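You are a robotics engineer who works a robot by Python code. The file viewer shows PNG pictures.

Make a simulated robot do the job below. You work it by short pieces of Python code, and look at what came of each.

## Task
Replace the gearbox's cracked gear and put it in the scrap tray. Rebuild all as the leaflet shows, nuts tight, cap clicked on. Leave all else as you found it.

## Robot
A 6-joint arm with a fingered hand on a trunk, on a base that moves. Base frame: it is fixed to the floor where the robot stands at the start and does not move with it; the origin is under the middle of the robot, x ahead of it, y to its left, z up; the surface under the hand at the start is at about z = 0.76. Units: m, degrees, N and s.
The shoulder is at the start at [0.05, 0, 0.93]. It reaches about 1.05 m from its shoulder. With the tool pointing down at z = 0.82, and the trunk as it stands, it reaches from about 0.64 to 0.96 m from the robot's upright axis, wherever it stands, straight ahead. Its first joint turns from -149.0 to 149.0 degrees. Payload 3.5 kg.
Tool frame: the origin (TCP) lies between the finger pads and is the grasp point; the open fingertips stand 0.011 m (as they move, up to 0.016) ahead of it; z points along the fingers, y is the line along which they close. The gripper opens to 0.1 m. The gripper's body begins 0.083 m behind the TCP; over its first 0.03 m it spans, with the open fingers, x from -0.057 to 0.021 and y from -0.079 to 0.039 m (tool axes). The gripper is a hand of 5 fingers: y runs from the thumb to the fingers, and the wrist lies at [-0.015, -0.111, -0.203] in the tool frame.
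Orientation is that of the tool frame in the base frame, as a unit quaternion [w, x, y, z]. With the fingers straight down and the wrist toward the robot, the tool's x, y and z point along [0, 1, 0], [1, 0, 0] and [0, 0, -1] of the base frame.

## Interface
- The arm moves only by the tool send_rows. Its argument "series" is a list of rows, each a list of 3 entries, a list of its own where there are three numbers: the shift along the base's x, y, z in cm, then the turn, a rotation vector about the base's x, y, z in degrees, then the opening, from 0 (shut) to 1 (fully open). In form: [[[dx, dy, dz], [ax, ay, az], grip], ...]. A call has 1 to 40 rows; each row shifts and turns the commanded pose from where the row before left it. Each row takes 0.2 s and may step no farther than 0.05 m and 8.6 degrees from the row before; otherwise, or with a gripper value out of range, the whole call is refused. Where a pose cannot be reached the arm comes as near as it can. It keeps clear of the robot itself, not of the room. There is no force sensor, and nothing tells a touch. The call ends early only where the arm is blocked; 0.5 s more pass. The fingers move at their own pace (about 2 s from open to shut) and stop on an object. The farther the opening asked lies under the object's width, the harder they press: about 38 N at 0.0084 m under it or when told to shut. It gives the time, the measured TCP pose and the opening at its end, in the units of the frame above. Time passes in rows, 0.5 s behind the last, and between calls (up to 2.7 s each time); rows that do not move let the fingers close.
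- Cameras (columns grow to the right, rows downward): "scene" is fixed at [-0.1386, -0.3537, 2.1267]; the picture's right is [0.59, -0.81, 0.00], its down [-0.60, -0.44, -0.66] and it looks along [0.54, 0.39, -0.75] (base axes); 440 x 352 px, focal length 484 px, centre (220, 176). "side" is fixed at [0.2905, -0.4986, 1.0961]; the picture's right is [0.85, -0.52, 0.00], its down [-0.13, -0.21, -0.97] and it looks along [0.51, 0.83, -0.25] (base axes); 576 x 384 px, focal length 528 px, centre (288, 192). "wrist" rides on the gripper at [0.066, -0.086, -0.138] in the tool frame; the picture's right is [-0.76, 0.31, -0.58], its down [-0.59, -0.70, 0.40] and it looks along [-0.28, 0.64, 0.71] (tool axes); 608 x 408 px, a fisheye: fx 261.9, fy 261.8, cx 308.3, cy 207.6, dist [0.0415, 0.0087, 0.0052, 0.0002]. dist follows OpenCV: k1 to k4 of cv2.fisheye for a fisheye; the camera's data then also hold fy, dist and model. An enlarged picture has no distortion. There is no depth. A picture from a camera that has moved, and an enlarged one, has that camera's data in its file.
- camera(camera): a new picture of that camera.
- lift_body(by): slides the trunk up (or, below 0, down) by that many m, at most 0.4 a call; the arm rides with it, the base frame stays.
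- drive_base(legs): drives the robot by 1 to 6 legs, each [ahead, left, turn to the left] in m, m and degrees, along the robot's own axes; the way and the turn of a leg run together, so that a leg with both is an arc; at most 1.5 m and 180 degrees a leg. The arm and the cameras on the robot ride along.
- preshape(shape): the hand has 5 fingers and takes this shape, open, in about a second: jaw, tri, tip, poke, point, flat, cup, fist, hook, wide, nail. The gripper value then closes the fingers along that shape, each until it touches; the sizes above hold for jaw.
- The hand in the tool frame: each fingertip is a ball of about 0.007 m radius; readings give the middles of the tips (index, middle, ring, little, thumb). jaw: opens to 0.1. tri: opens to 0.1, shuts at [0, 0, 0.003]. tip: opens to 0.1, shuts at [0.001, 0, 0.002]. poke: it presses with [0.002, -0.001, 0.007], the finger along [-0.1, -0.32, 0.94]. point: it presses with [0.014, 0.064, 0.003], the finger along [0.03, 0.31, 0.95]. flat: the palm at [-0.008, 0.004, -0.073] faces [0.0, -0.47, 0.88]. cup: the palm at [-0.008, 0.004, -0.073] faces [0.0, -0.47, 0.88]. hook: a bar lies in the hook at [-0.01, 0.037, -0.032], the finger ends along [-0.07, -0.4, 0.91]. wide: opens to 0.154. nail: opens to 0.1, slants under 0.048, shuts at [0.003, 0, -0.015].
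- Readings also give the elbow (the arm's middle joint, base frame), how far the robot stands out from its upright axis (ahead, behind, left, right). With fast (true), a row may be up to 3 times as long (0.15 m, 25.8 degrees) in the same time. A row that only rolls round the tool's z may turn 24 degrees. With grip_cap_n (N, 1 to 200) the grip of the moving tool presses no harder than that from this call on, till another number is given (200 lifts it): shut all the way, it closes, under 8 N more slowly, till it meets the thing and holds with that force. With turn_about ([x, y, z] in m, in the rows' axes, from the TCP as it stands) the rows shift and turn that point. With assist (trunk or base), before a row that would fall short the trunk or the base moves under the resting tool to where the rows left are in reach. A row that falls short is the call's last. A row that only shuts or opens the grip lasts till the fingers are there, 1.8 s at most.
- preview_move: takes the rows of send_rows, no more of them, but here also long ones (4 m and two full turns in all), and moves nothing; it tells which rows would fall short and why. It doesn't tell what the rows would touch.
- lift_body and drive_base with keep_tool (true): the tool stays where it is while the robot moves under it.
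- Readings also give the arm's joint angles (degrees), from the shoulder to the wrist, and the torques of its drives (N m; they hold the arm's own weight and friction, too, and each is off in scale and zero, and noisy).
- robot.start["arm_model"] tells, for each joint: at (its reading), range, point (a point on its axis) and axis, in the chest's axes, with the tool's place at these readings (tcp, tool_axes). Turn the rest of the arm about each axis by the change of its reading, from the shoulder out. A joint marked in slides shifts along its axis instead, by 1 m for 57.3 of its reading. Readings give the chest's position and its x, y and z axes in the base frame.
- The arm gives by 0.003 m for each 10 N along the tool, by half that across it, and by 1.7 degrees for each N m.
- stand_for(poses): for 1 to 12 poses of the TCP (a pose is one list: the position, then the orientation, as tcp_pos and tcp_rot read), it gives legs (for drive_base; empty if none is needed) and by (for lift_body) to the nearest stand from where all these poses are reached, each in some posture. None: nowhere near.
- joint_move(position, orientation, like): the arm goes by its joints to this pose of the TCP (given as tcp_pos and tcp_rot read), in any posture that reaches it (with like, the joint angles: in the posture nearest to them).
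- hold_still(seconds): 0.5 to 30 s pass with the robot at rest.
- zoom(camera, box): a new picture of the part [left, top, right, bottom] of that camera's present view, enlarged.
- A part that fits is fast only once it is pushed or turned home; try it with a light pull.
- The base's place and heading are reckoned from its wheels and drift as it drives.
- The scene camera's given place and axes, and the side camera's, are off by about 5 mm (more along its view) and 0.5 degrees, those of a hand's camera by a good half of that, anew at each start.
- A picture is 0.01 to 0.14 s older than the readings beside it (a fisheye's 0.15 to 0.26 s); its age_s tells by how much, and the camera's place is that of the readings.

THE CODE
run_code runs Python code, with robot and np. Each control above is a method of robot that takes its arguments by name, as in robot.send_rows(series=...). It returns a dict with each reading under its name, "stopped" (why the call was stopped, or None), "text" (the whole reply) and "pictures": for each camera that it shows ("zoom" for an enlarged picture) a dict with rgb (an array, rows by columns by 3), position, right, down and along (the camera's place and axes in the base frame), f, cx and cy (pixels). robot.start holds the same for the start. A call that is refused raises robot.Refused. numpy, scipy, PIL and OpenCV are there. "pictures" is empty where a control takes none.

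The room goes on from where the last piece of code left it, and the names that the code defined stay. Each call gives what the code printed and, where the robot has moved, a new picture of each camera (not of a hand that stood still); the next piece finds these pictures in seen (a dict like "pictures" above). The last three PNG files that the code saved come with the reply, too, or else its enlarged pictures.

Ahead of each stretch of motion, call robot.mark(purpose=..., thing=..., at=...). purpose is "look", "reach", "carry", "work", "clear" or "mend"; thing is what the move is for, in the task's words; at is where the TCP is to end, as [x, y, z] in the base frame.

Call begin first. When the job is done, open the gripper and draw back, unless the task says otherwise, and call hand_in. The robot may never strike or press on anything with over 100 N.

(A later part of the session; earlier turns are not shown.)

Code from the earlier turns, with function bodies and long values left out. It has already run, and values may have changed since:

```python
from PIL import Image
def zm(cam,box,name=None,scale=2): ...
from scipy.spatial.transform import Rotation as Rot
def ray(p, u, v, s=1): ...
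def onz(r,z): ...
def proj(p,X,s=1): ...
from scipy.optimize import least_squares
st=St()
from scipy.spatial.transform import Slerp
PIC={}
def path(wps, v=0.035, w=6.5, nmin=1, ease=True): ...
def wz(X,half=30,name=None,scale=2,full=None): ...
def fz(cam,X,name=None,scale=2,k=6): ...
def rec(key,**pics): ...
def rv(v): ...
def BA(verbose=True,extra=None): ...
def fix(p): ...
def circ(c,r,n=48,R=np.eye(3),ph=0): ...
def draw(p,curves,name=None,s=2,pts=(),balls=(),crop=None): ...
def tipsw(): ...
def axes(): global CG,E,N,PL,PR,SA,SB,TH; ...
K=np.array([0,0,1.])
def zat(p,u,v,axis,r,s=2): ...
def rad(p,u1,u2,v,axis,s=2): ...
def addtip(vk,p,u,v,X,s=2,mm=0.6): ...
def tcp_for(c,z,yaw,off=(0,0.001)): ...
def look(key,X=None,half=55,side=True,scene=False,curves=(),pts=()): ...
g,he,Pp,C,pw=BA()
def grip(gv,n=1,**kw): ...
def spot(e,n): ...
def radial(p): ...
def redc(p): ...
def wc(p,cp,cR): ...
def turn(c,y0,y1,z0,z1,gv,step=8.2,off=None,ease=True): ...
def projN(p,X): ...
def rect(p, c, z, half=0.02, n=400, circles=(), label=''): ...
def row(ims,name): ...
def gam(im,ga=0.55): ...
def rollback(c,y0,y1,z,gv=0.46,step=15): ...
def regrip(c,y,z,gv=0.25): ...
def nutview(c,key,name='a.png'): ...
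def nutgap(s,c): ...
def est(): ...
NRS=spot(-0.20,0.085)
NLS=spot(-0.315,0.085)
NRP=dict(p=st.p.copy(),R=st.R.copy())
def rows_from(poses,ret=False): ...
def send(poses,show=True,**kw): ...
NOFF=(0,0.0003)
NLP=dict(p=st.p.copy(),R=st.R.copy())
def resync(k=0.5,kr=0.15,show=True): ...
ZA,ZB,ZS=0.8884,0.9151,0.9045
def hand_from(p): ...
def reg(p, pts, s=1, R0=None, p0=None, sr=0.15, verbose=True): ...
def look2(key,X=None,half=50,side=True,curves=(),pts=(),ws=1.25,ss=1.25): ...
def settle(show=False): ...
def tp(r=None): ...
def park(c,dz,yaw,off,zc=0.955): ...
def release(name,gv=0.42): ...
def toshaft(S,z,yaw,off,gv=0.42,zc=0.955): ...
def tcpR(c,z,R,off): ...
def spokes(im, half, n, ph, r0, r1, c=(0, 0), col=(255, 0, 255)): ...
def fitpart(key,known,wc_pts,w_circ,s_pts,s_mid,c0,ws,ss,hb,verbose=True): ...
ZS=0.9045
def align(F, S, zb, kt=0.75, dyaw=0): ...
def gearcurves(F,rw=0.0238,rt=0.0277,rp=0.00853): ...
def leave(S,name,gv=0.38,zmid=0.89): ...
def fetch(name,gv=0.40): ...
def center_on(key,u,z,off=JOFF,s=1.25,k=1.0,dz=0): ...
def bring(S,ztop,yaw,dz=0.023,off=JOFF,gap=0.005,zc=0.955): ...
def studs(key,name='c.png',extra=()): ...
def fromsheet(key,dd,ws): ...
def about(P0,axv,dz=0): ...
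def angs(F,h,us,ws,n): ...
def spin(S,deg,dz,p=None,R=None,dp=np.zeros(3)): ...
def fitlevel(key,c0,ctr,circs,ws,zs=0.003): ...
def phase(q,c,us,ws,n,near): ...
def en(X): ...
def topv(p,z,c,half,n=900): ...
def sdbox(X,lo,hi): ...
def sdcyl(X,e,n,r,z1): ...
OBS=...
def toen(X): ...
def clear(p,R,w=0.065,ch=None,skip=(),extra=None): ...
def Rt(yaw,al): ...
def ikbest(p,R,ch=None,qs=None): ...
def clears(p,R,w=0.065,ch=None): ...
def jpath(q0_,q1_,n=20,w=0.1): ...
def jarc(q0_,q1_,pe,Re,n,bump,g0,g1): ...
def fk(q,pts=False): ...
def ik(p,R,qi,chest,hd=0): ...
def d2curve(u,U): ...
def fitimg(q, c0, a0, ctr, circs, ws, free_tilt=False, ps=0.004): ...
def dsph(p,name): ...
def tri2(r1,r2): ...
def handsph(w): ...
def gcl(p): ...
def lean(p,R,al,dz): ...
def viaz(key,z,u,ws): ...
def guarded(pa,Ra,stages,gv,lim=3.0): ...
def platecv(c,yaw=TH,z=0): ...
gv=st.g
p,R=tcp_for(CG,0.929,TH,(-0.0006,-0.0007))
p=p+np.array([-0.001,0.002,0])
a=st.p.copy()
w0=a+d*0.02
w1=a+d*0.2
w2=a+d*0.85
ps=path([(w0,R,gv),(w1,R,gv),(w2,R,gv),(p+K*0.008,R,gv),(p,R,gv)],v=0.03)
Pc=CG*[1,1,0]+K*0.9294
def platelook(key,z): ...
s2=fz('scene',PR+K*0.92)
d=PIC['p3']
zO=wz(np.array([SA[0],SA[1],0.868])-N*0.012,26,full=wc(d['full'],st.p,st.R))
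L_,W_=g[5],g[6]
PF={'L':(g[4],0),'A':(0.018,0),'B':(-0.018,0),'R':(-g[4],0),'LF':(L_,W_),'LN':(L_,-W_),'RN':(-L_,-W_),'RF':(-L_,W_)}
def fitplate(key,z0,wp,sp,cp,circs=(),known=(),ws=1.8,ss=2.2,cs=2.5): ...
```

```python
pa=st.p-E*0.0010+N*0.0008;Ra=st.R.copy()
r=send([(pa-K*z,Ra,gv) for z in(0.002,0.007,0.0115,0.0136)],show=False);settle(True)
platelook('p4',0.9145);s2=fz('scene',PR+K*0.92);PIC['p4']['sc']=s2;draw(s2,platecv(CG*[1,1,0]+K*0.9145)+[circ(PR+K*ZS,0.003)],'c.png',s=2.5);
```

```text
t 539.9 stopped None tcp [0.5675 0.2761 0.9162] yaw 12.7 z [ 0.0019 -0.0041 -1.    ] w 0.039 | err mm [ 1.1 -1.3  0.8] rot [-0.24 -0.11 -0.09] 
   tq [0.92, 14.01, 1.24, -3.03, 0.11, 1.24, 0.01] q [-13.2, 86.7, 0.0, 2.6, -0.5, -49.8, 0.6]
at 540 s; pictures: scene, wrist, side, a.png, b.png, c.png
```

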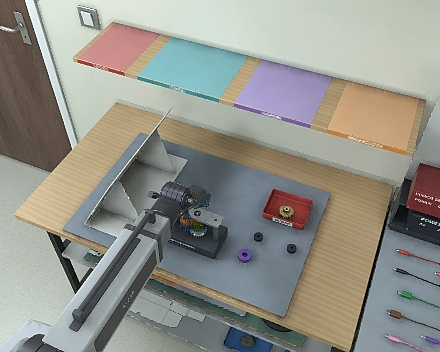

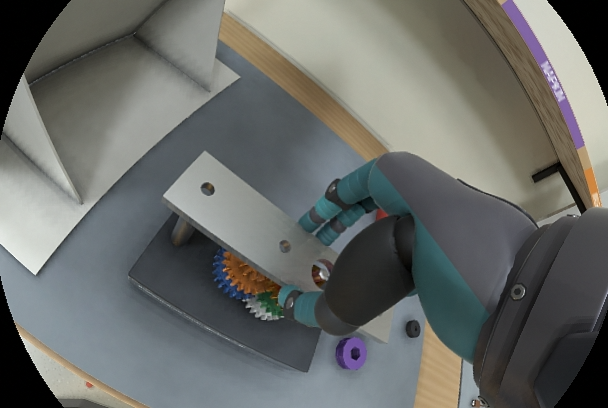

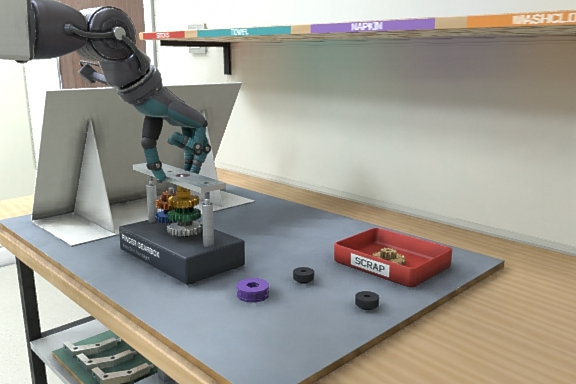

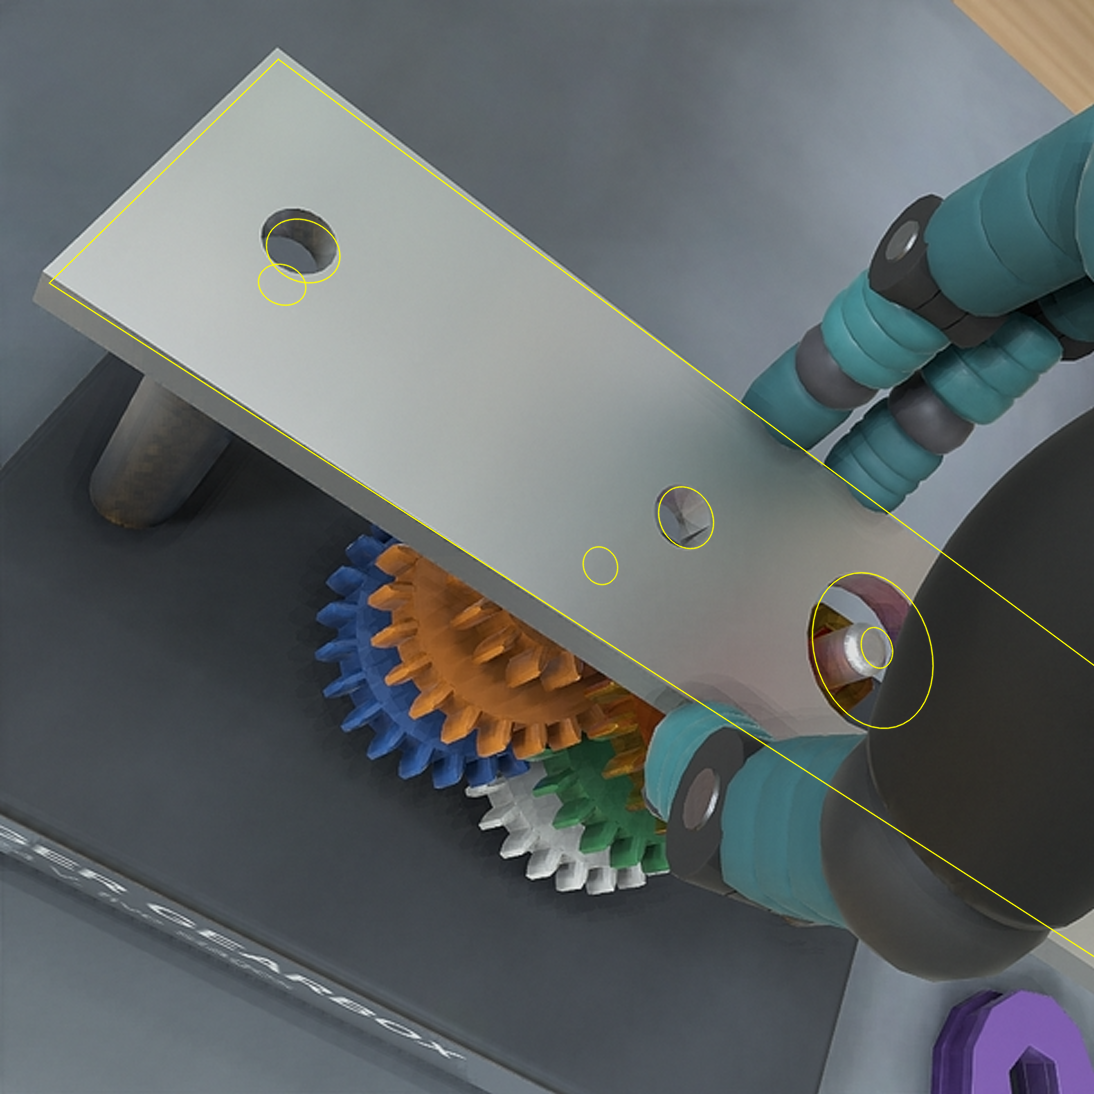

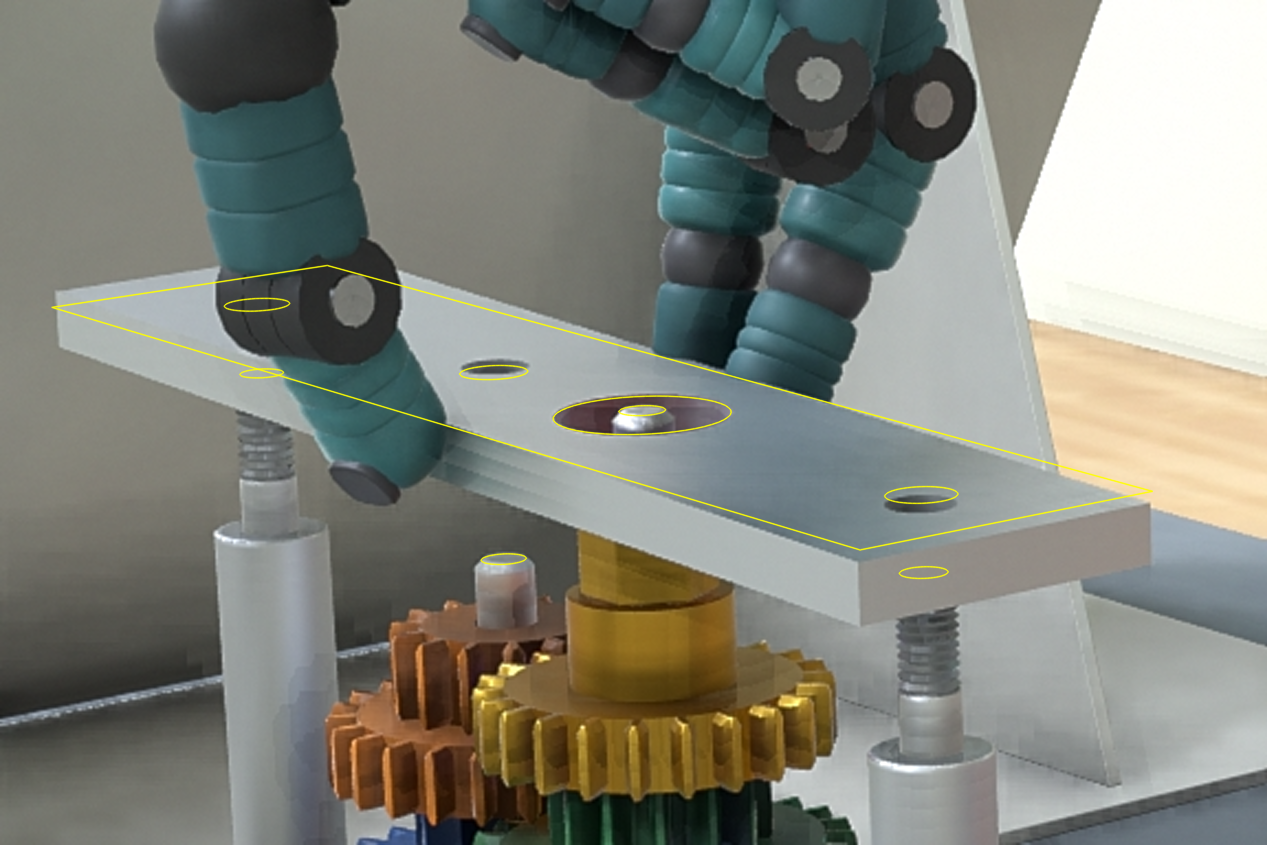

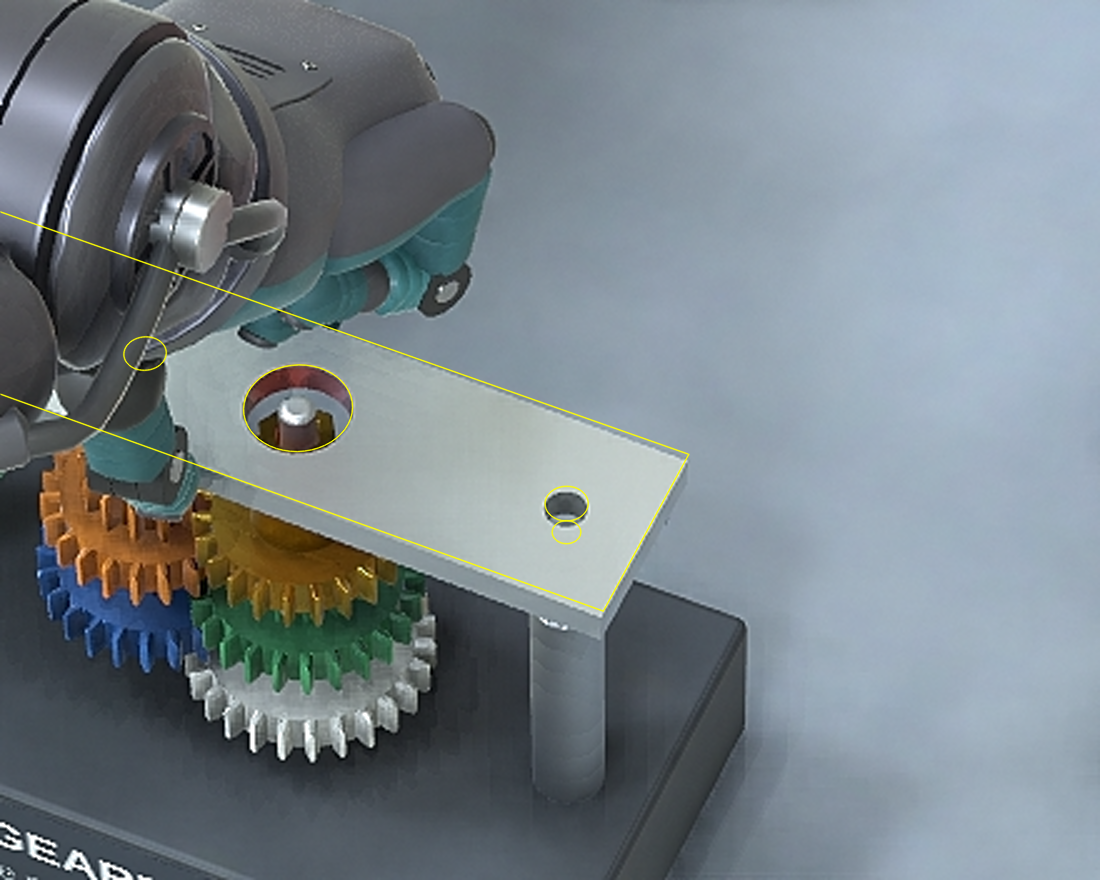

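```python
pa=st.p.copy();Ra=st.R.copy()
ok=guarded(pa,Ra,[(0.002,0.0045,0.007),(0.011,0.015,0.018,0.0205),(0.023,0.0252)],gv,lim=3.5)
settle(True);print(tp());platelook('p5',0.8894)
```

```text
down 7.0 ez 0.6 tq [1.25, 14.26, 1.09, -3.71, 0.1, 1.22, 0.01]
down 20.5 ez 4.5 tq [1.16, 9.76, 1.32, -3.42, -0.01, 0.08, -0.06]
resistance
t 542.8 stopped None tcp [0.5671 0.2764 0.8993] yaw 12.8 z [ 0.0031 -0.0025 -1.    ] w 0.0391 | err mm [ 0.7 -1.   4.4] rot [-0.15 -0.18  0.  ] 
   tq [0.81, 9.76, 1.15, -3.34, 0.01, 0.18, -0.02] q [-13.2, 84.8, 0.0, 2.6, -0.4, -47.7, 0.6]
w 39.1 idx [ 8.5 25.   4.2] mid [-9.  25.8  3.7] th [ -0.4 -28.3   2.9]
at 543 s; pictures: scene, wrist, side, a.png, b.png
```

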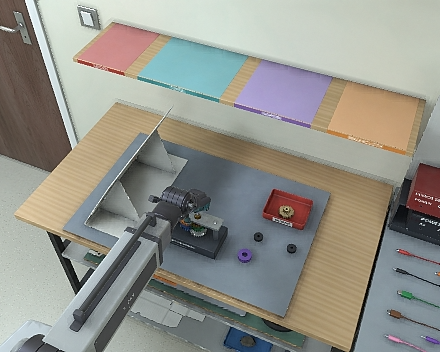

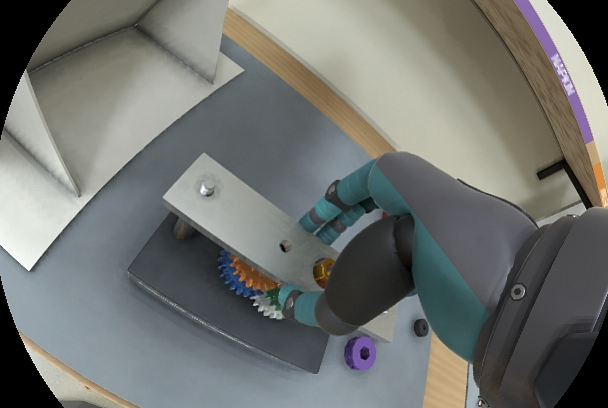

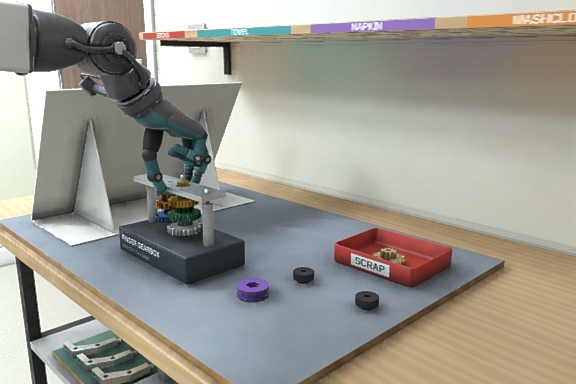

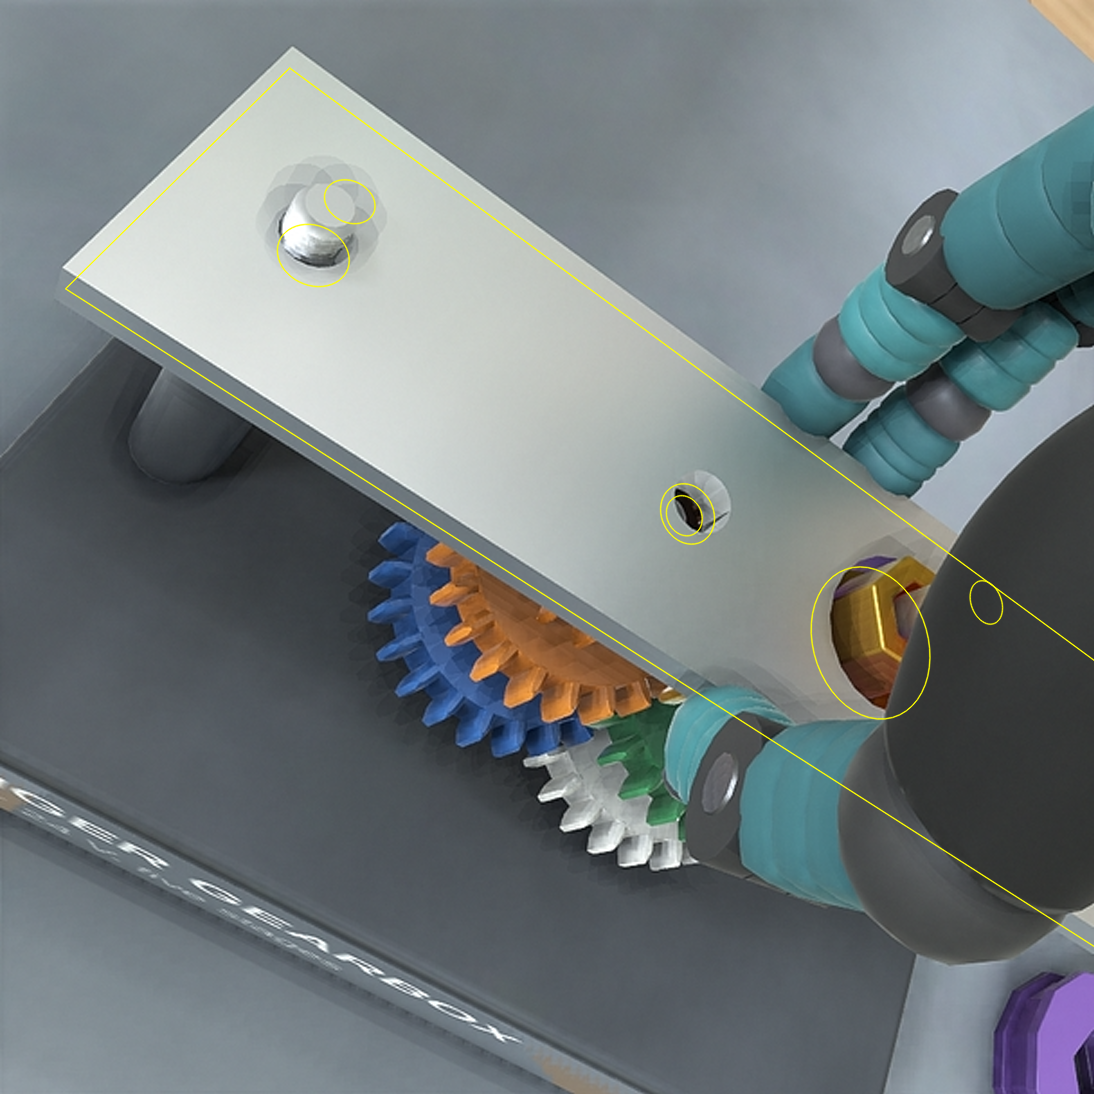

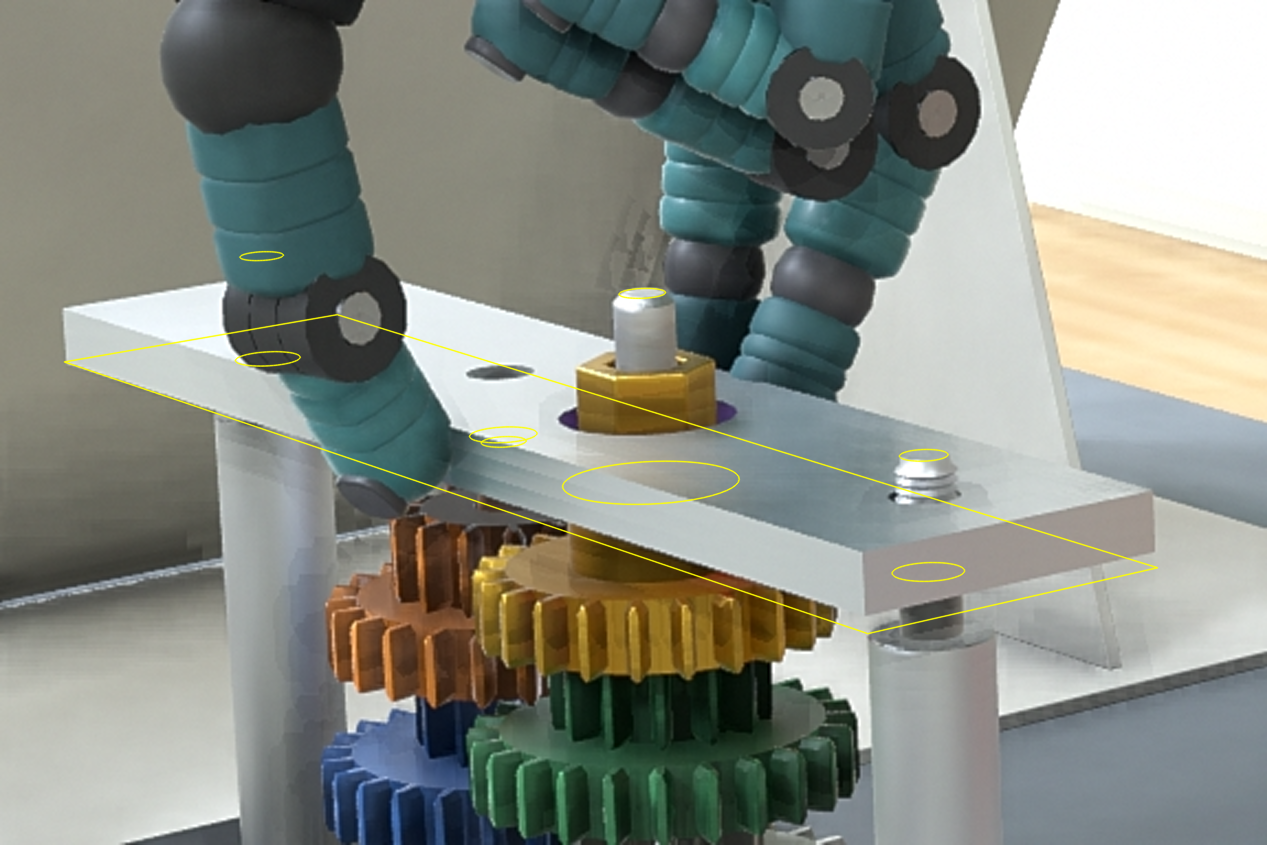

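```python
s2=fz('scene',PR+K*0.90);PIC['p5']['sc']=s2;z0=0.8987;Pc=CG*[1,1,0]+K*z0
draw(s2,platecv(Pc)+[circ(PR+K*ZS,0.003),circ([SB[0],SB[1],ZB],0.003)],'c.png',s=2.5)
d=PIC['p5'];zO=wz(np.array([SB[0],SB[1],0.895]),22,full=wc(d['full'],st.p,st.R));zL=wz(PL+K*0.90,22,full=wc(d['full'],st.p,st.R));row([gam(zO['rgb'],0.8),zL['rgb']],'a.png')
draw(d['s'],platecv(Pc),'b.png',s=2.2);
```

```text
at 543 s; pictures: c.png, a.png, b.png
```

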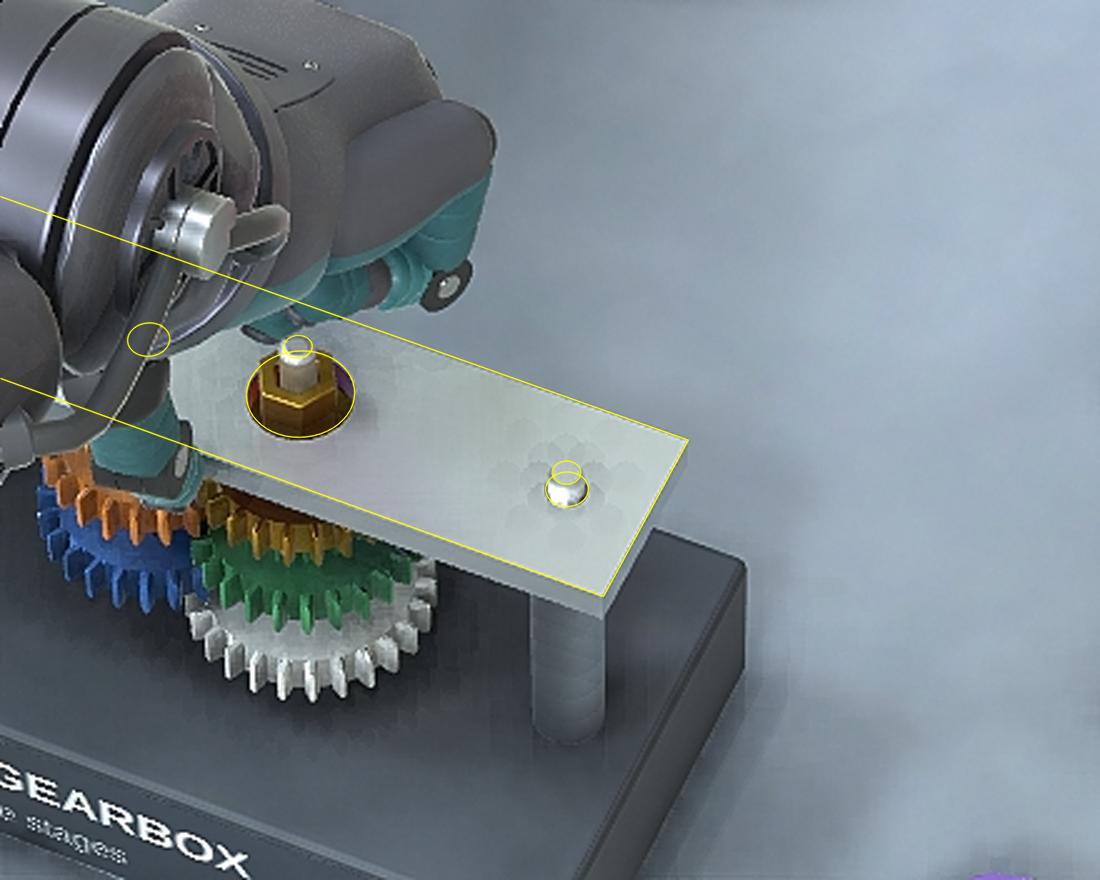

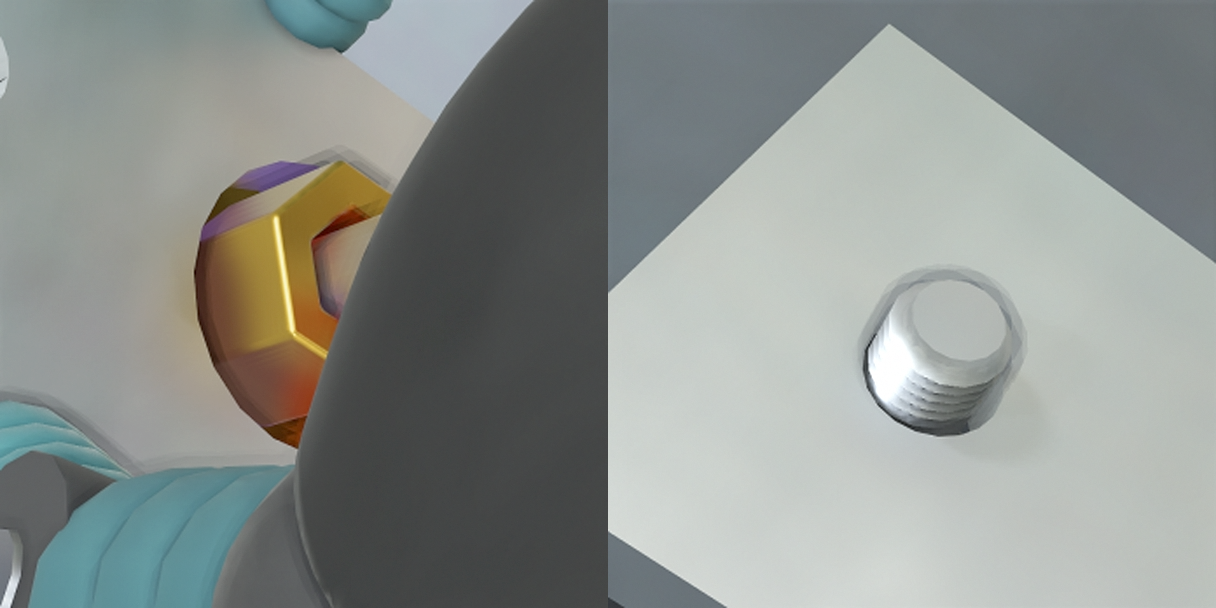

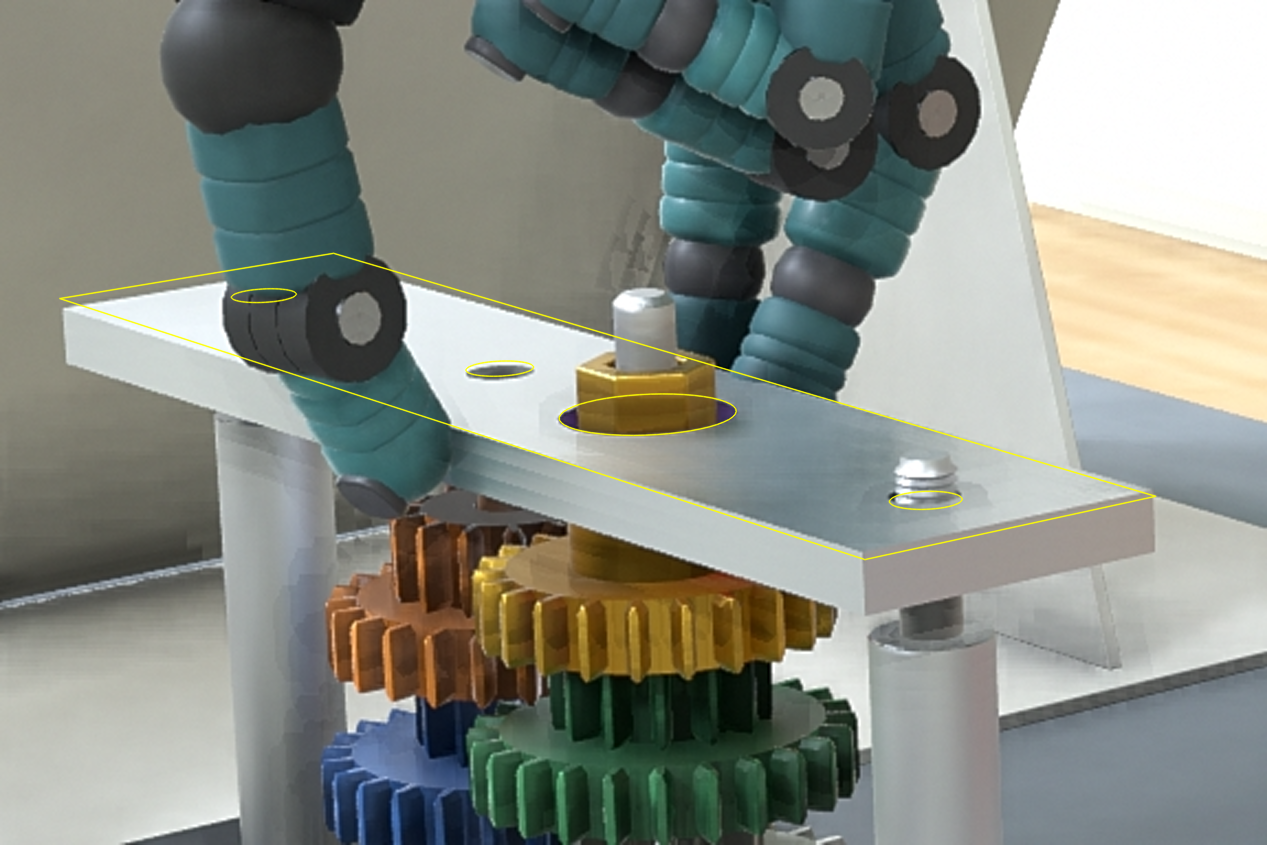

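```python
robot.mark(purpose='work',thing='plate',at=list(st.p-K*0.005))
pb_=st.p+K*0.001
ps=[(pb_+0.0011*(N*np.cos(t_)+E*np.sin(t_)),Ra,gv) for t_ in np.radians([0,-60,-120,-180,-240,-300,-360])]+[(pb_,Ra,gv)]
r=send(ps,show=False);print('ez %.1f'%((st.mp[2]-st.p[2])*1000),r['joint torques'],tp())
platelook('p6',0.8894)
```

```text
ez 1.9 [0.65, 14.5, 1.38, -4.03, 0.06, 1.18, 0.02] w 38.7 idx [ 8.5 25.   4.2] mid [-9.  25.8  3.7] th [ -0.4 -28.3   2.9]
at 545 s; pictures: scene, wrist, side, a.png, b.png
```

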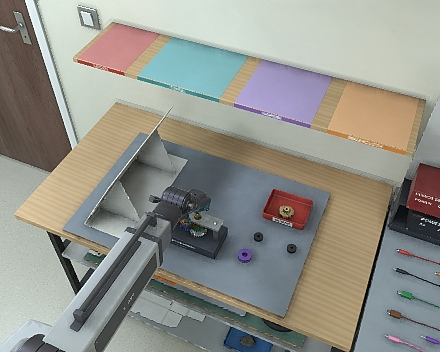

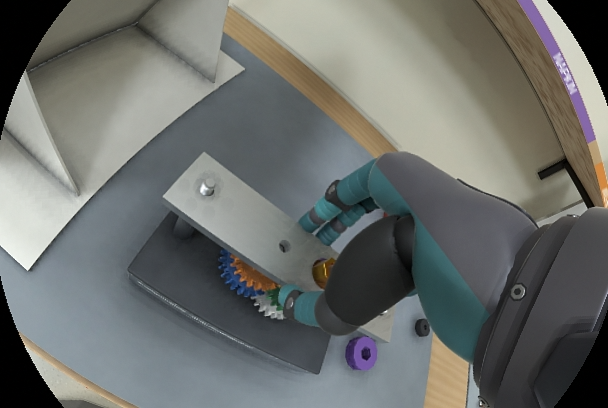

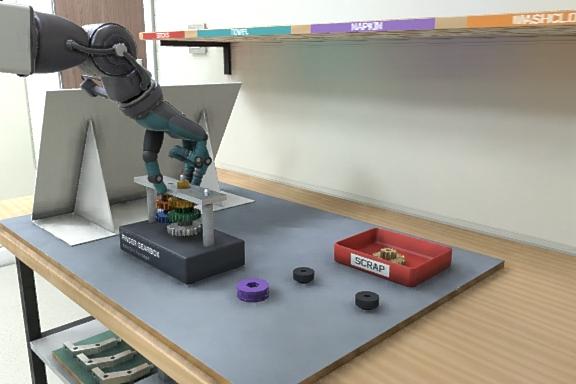

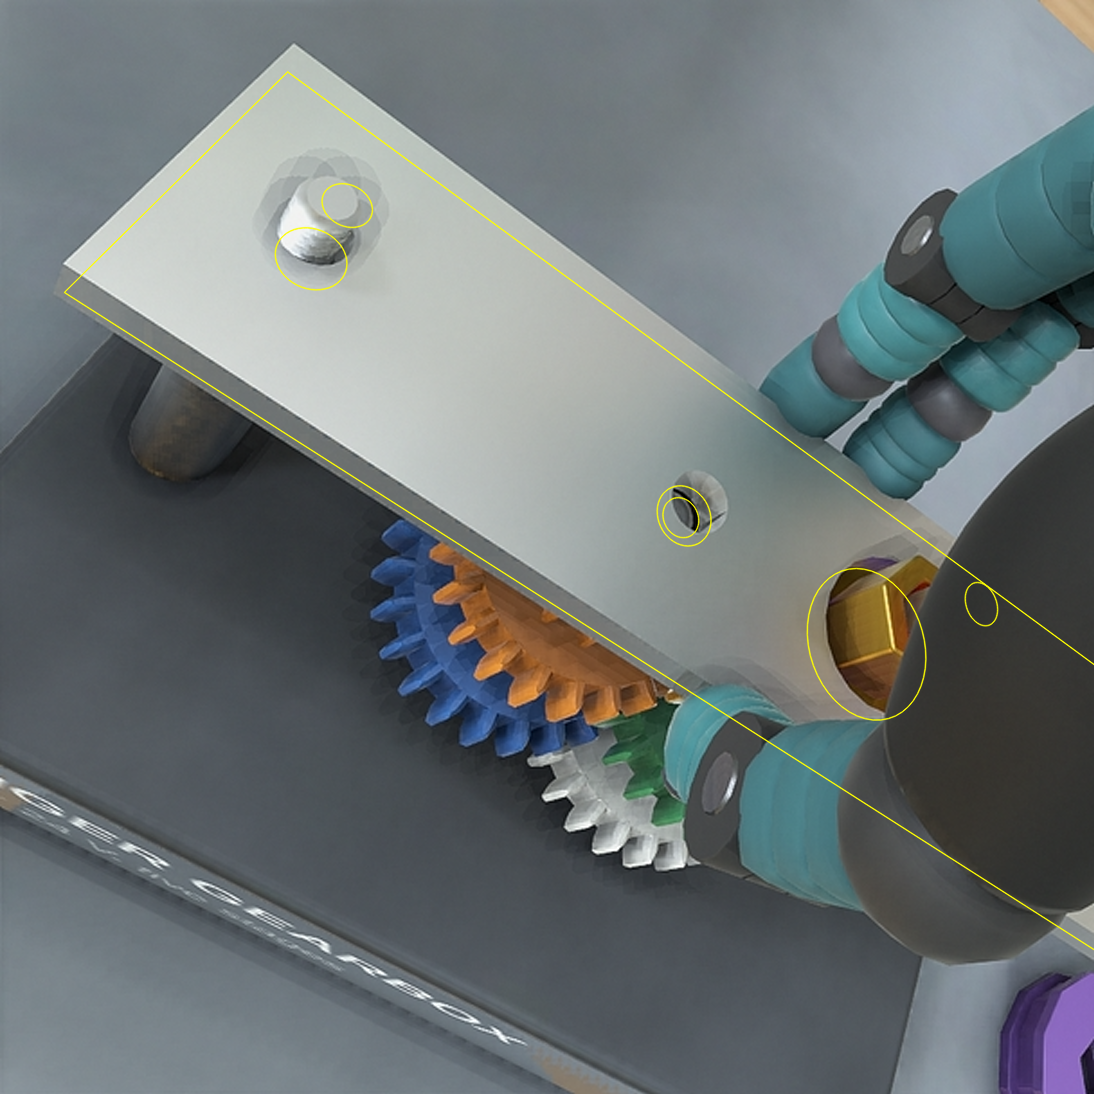

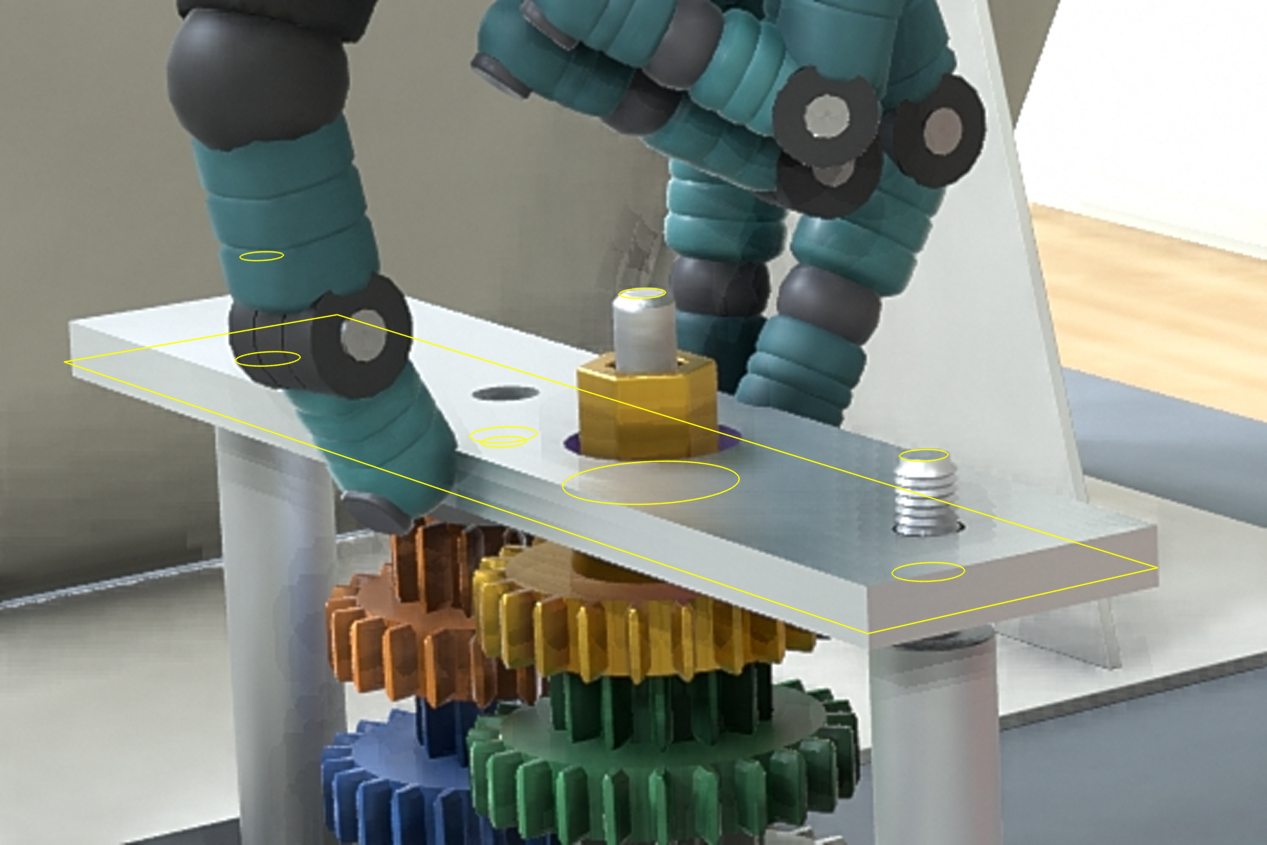

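```python
robot.mark(purpose='carry',thing='plate',at=list(st.p-K*0.0065))
pa=st.p.copy();ok=guarded(pa,Ra,[(0.002,0.0045,0.0065)],gv,lim=4)
if ok:
    robot.mark(purpose='clear',thing='plate',at=list(st.p+K*0.05))
    send([(st.p,Ra,0.44),(st.p,Ra,0.54)],show=False)
settle(True);print(tp());platelook('p7',0.8894)
print(NRP,NLP,NRS,NLS,NOFF)
for nm,c_ in(('R',NRS),('L',NLS)):
    s2=fz('scene',c_*[1,1,0]+K*0.785);s3=fz('side',c_*[1,1,0]+K*0.78);rec('nut'+nm,sc=s2,s=s3)
row([rect(PIC['nut'+nm]['sc'],c_,0.7872,half=0.022,n=400,circles=(0.004,0.0155),label=nm) for nm,c_ in(('R',NRS),('L',NLS))]+[rect(PIC['nut'+nm]['s'],c_,0.7872,half=0.022,n=400,circles=(0.004,0.0155),label=nm) for nm,c_ in(('R',NRS),('L',NLS))],'c.png')
```

```text
down 6.5 ez 0.9 tq [2.68, 13.42, 1.04, -3.64, -0.09, 1.24, -0.03]
t 547.8 stopped None tcp [0.5674 0.2753 0.8903] yaw 12.7 z [ 0.0019 -0.0041 -1.    ] w 0.0547 | err mm [ 1.  -2.1  0.9] rot [-0.24 -0.11 -0.09] 
   tq [1.13, 13.05, 1.24, -3.99, 0.09, 0.97, 0.03] q [-13.2, 84.0, 0.0, 2.7, -0.4, -47.0, 0.6]
w 54.7 idx [ 9.2 33.7  3.8] mid [-8.9 33.7  4.1] th [ -0.4 -35.2   2.7]
{'p': array([0.6929, 0.0991, 0.787 ]), 'R': array([[-0.2206,  0.9754,  0.    ],
       [ 0.9754,  0.2206,  0.    ],
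       [ 0.    ,  0.    , -1.    ]])} {'p': array([ 0.7184, -0.013 ,  0.7871]), 'R': array([[-0.2206,  0.9754, -0.0001],
       [ 0.9754,  0.2206, -0.0001],
       [-0.0001, -0.0001, -1.    ]])} [0.6929 0.0991 0.    ] [ 0.7183 -0.013   0.    ] (0, 0.0003)
at 548 s; pictures: scene, wrist, side, a.png, b.png, c.png
```

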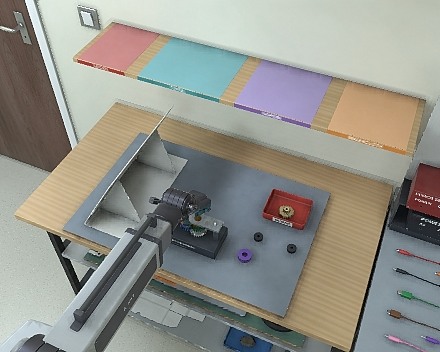

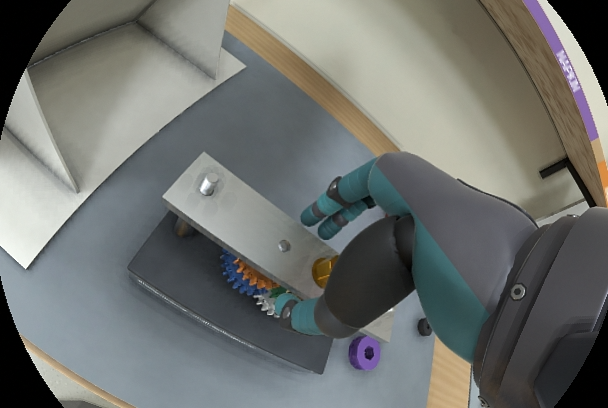

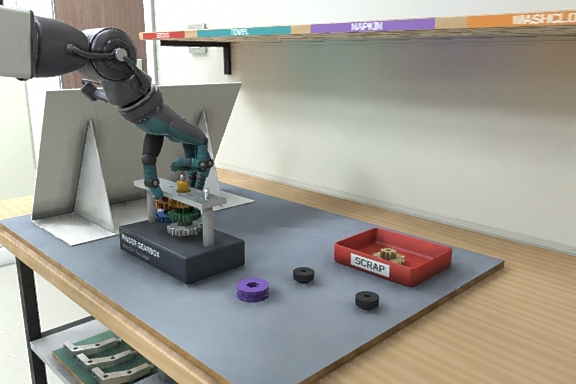

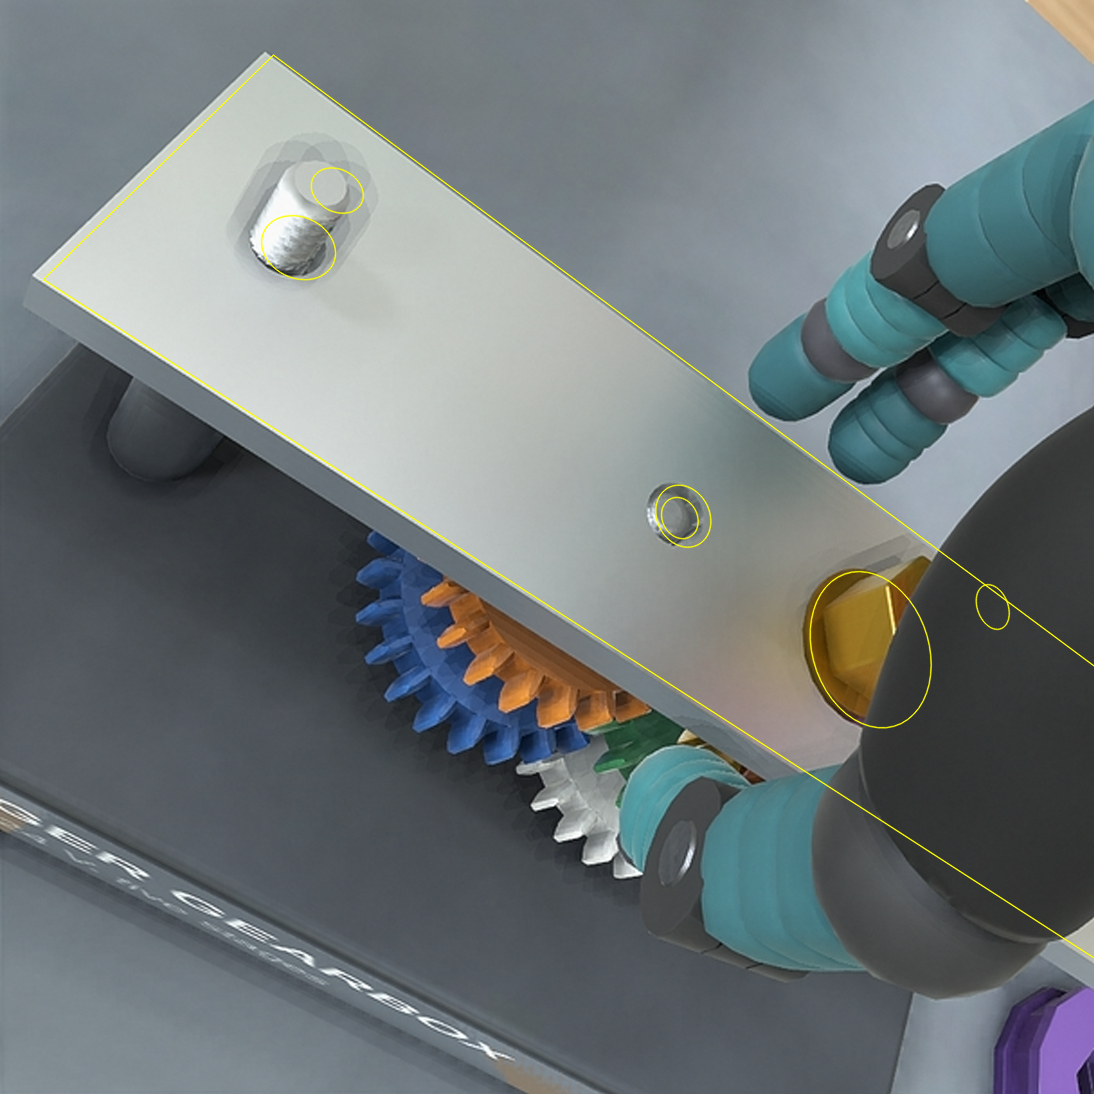

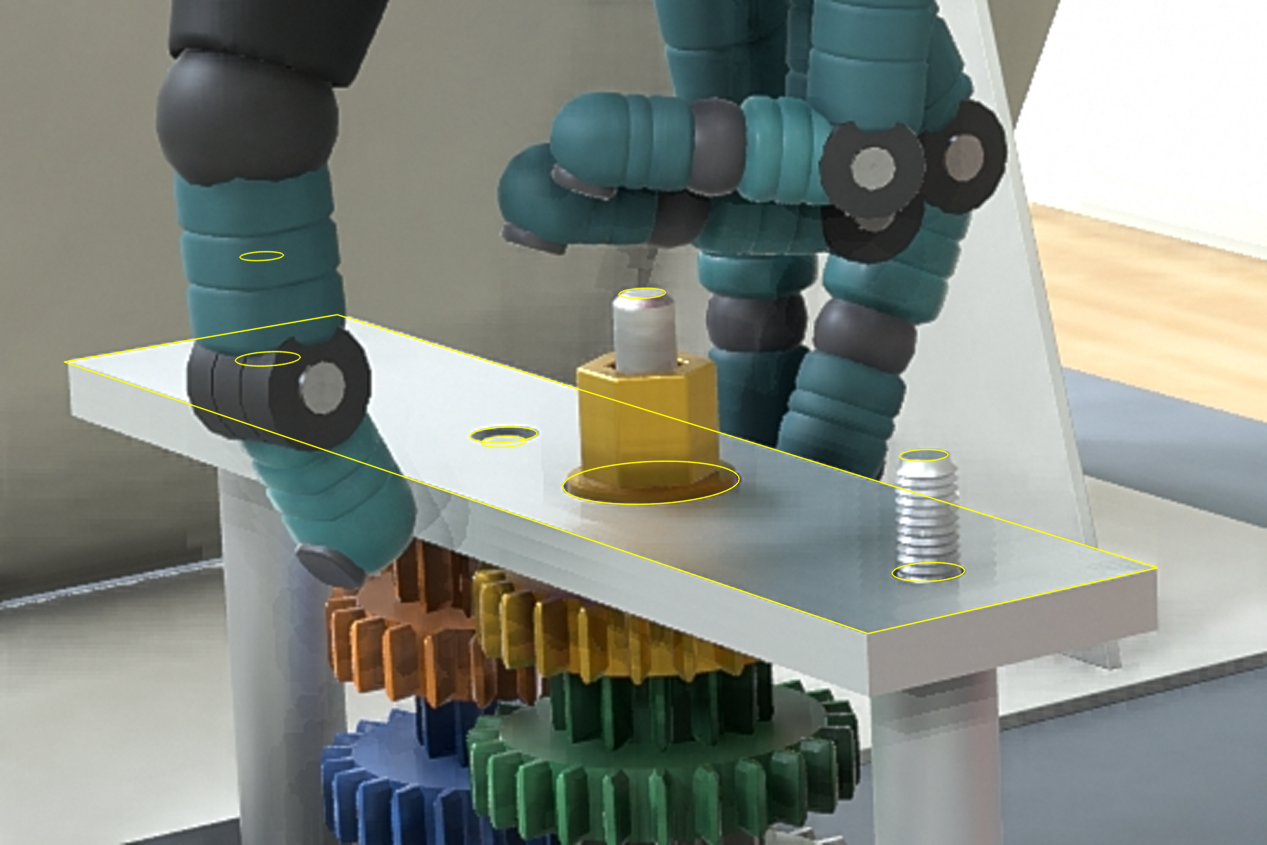

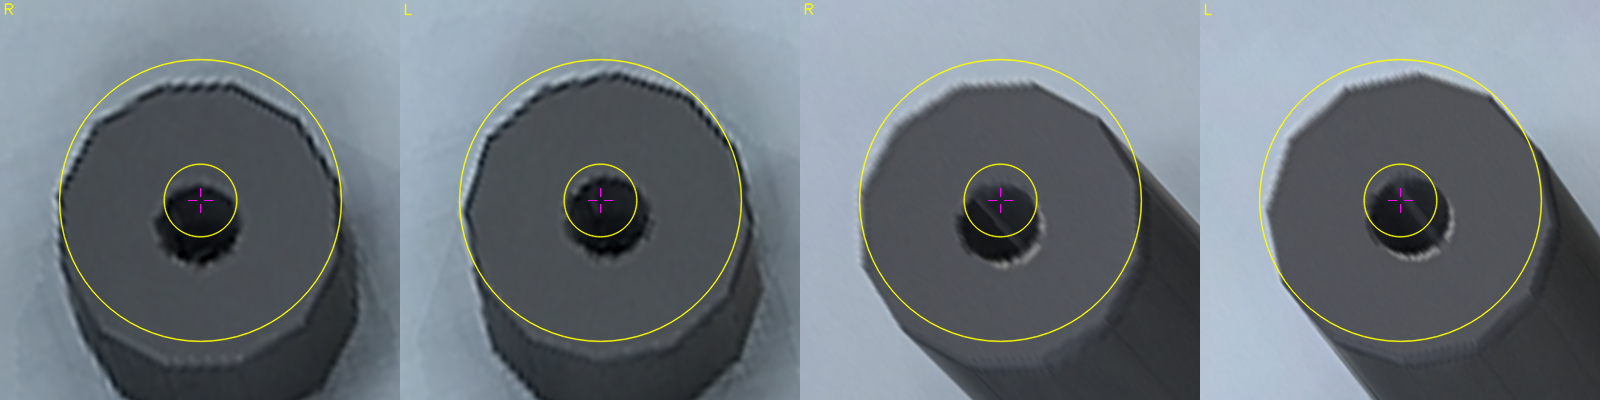

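```python
OBS.pop('plate',None);OBS['gears']=lambda X:sdbox(X,[-0.0983,-0.0221,0.7],[0.0983,0.0221,0.8894])
N1=NRS*[1,1,0]-N*0.0026+K*0.7872;N2=NLS*[1,1,0]-N*0.0018-E*0.0009+K*0.7872
BI=np.array([-0.0008,0.002,0])
YK=60
p,R=tcp_for(N1,0.804,YK,NOFF);p=p+BI;a=st.p.copy();d=p-a;d[2]=0;R_=st.R.copy();sl=Slerp([0,1],Rot.from_matrix([R_,R]))
w0=a.copy();w0[2]=0.925;w1=a+d*0.12;w1[2]=0.942;w2=a+d*0.6;w2[2]=0.925;w3=a+d*0.97;w3[2]=0.85
robot.mark(purpose='reach',thing='thumb nut',at=list(p-K*0.017))
ps=path([(w0,R_,0.54),(w1,sl(0.1).as_matrix(),0.52),(w2,sl(0.6).as_matrix(),0.48),(w3,R,0.45),(p+K*0.01,R,0.45),(p,R,0.45)],v=0.038)
print([round(clear(p_,R2,g_*0.1)[0]*1000) for p_,R2,g_ in ps])
r=send(ps,show=False);settle(True);print(tp())
look2('k0',N1,half=50,ws=1.5,ss=1.5,curves=[circ(N1,0.0045),circ(N1,0.0155)])
```

```text
[7, 26, 22, 26, 19, 28, 44, 68, 82, 62, 43, 31]
t 551.2 stopped None tcp [0.6901 0.0993 0.8061] yaw 60.1 z [ 0.0039 -0.001  -1.    ] w 0.0456 | err mm [ 0.7 -1.   2.1] rot [-0.06 -0.23  0.09] 
   tq [1.0, 17.17, 1.09, -6.34, 0.68, 0.02, 0.0] q [10.0, 78.8, 0.0, 13.8, 37.4, -69.1, -81.0]
w 45.6 idx [ 8.8 29.8  4.3] mid [-9.  30.6  3.7] th [ -0.2 -29.7   2.9]
at 551 s; pictures: scene, wrist, side, a.png, b.png
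```

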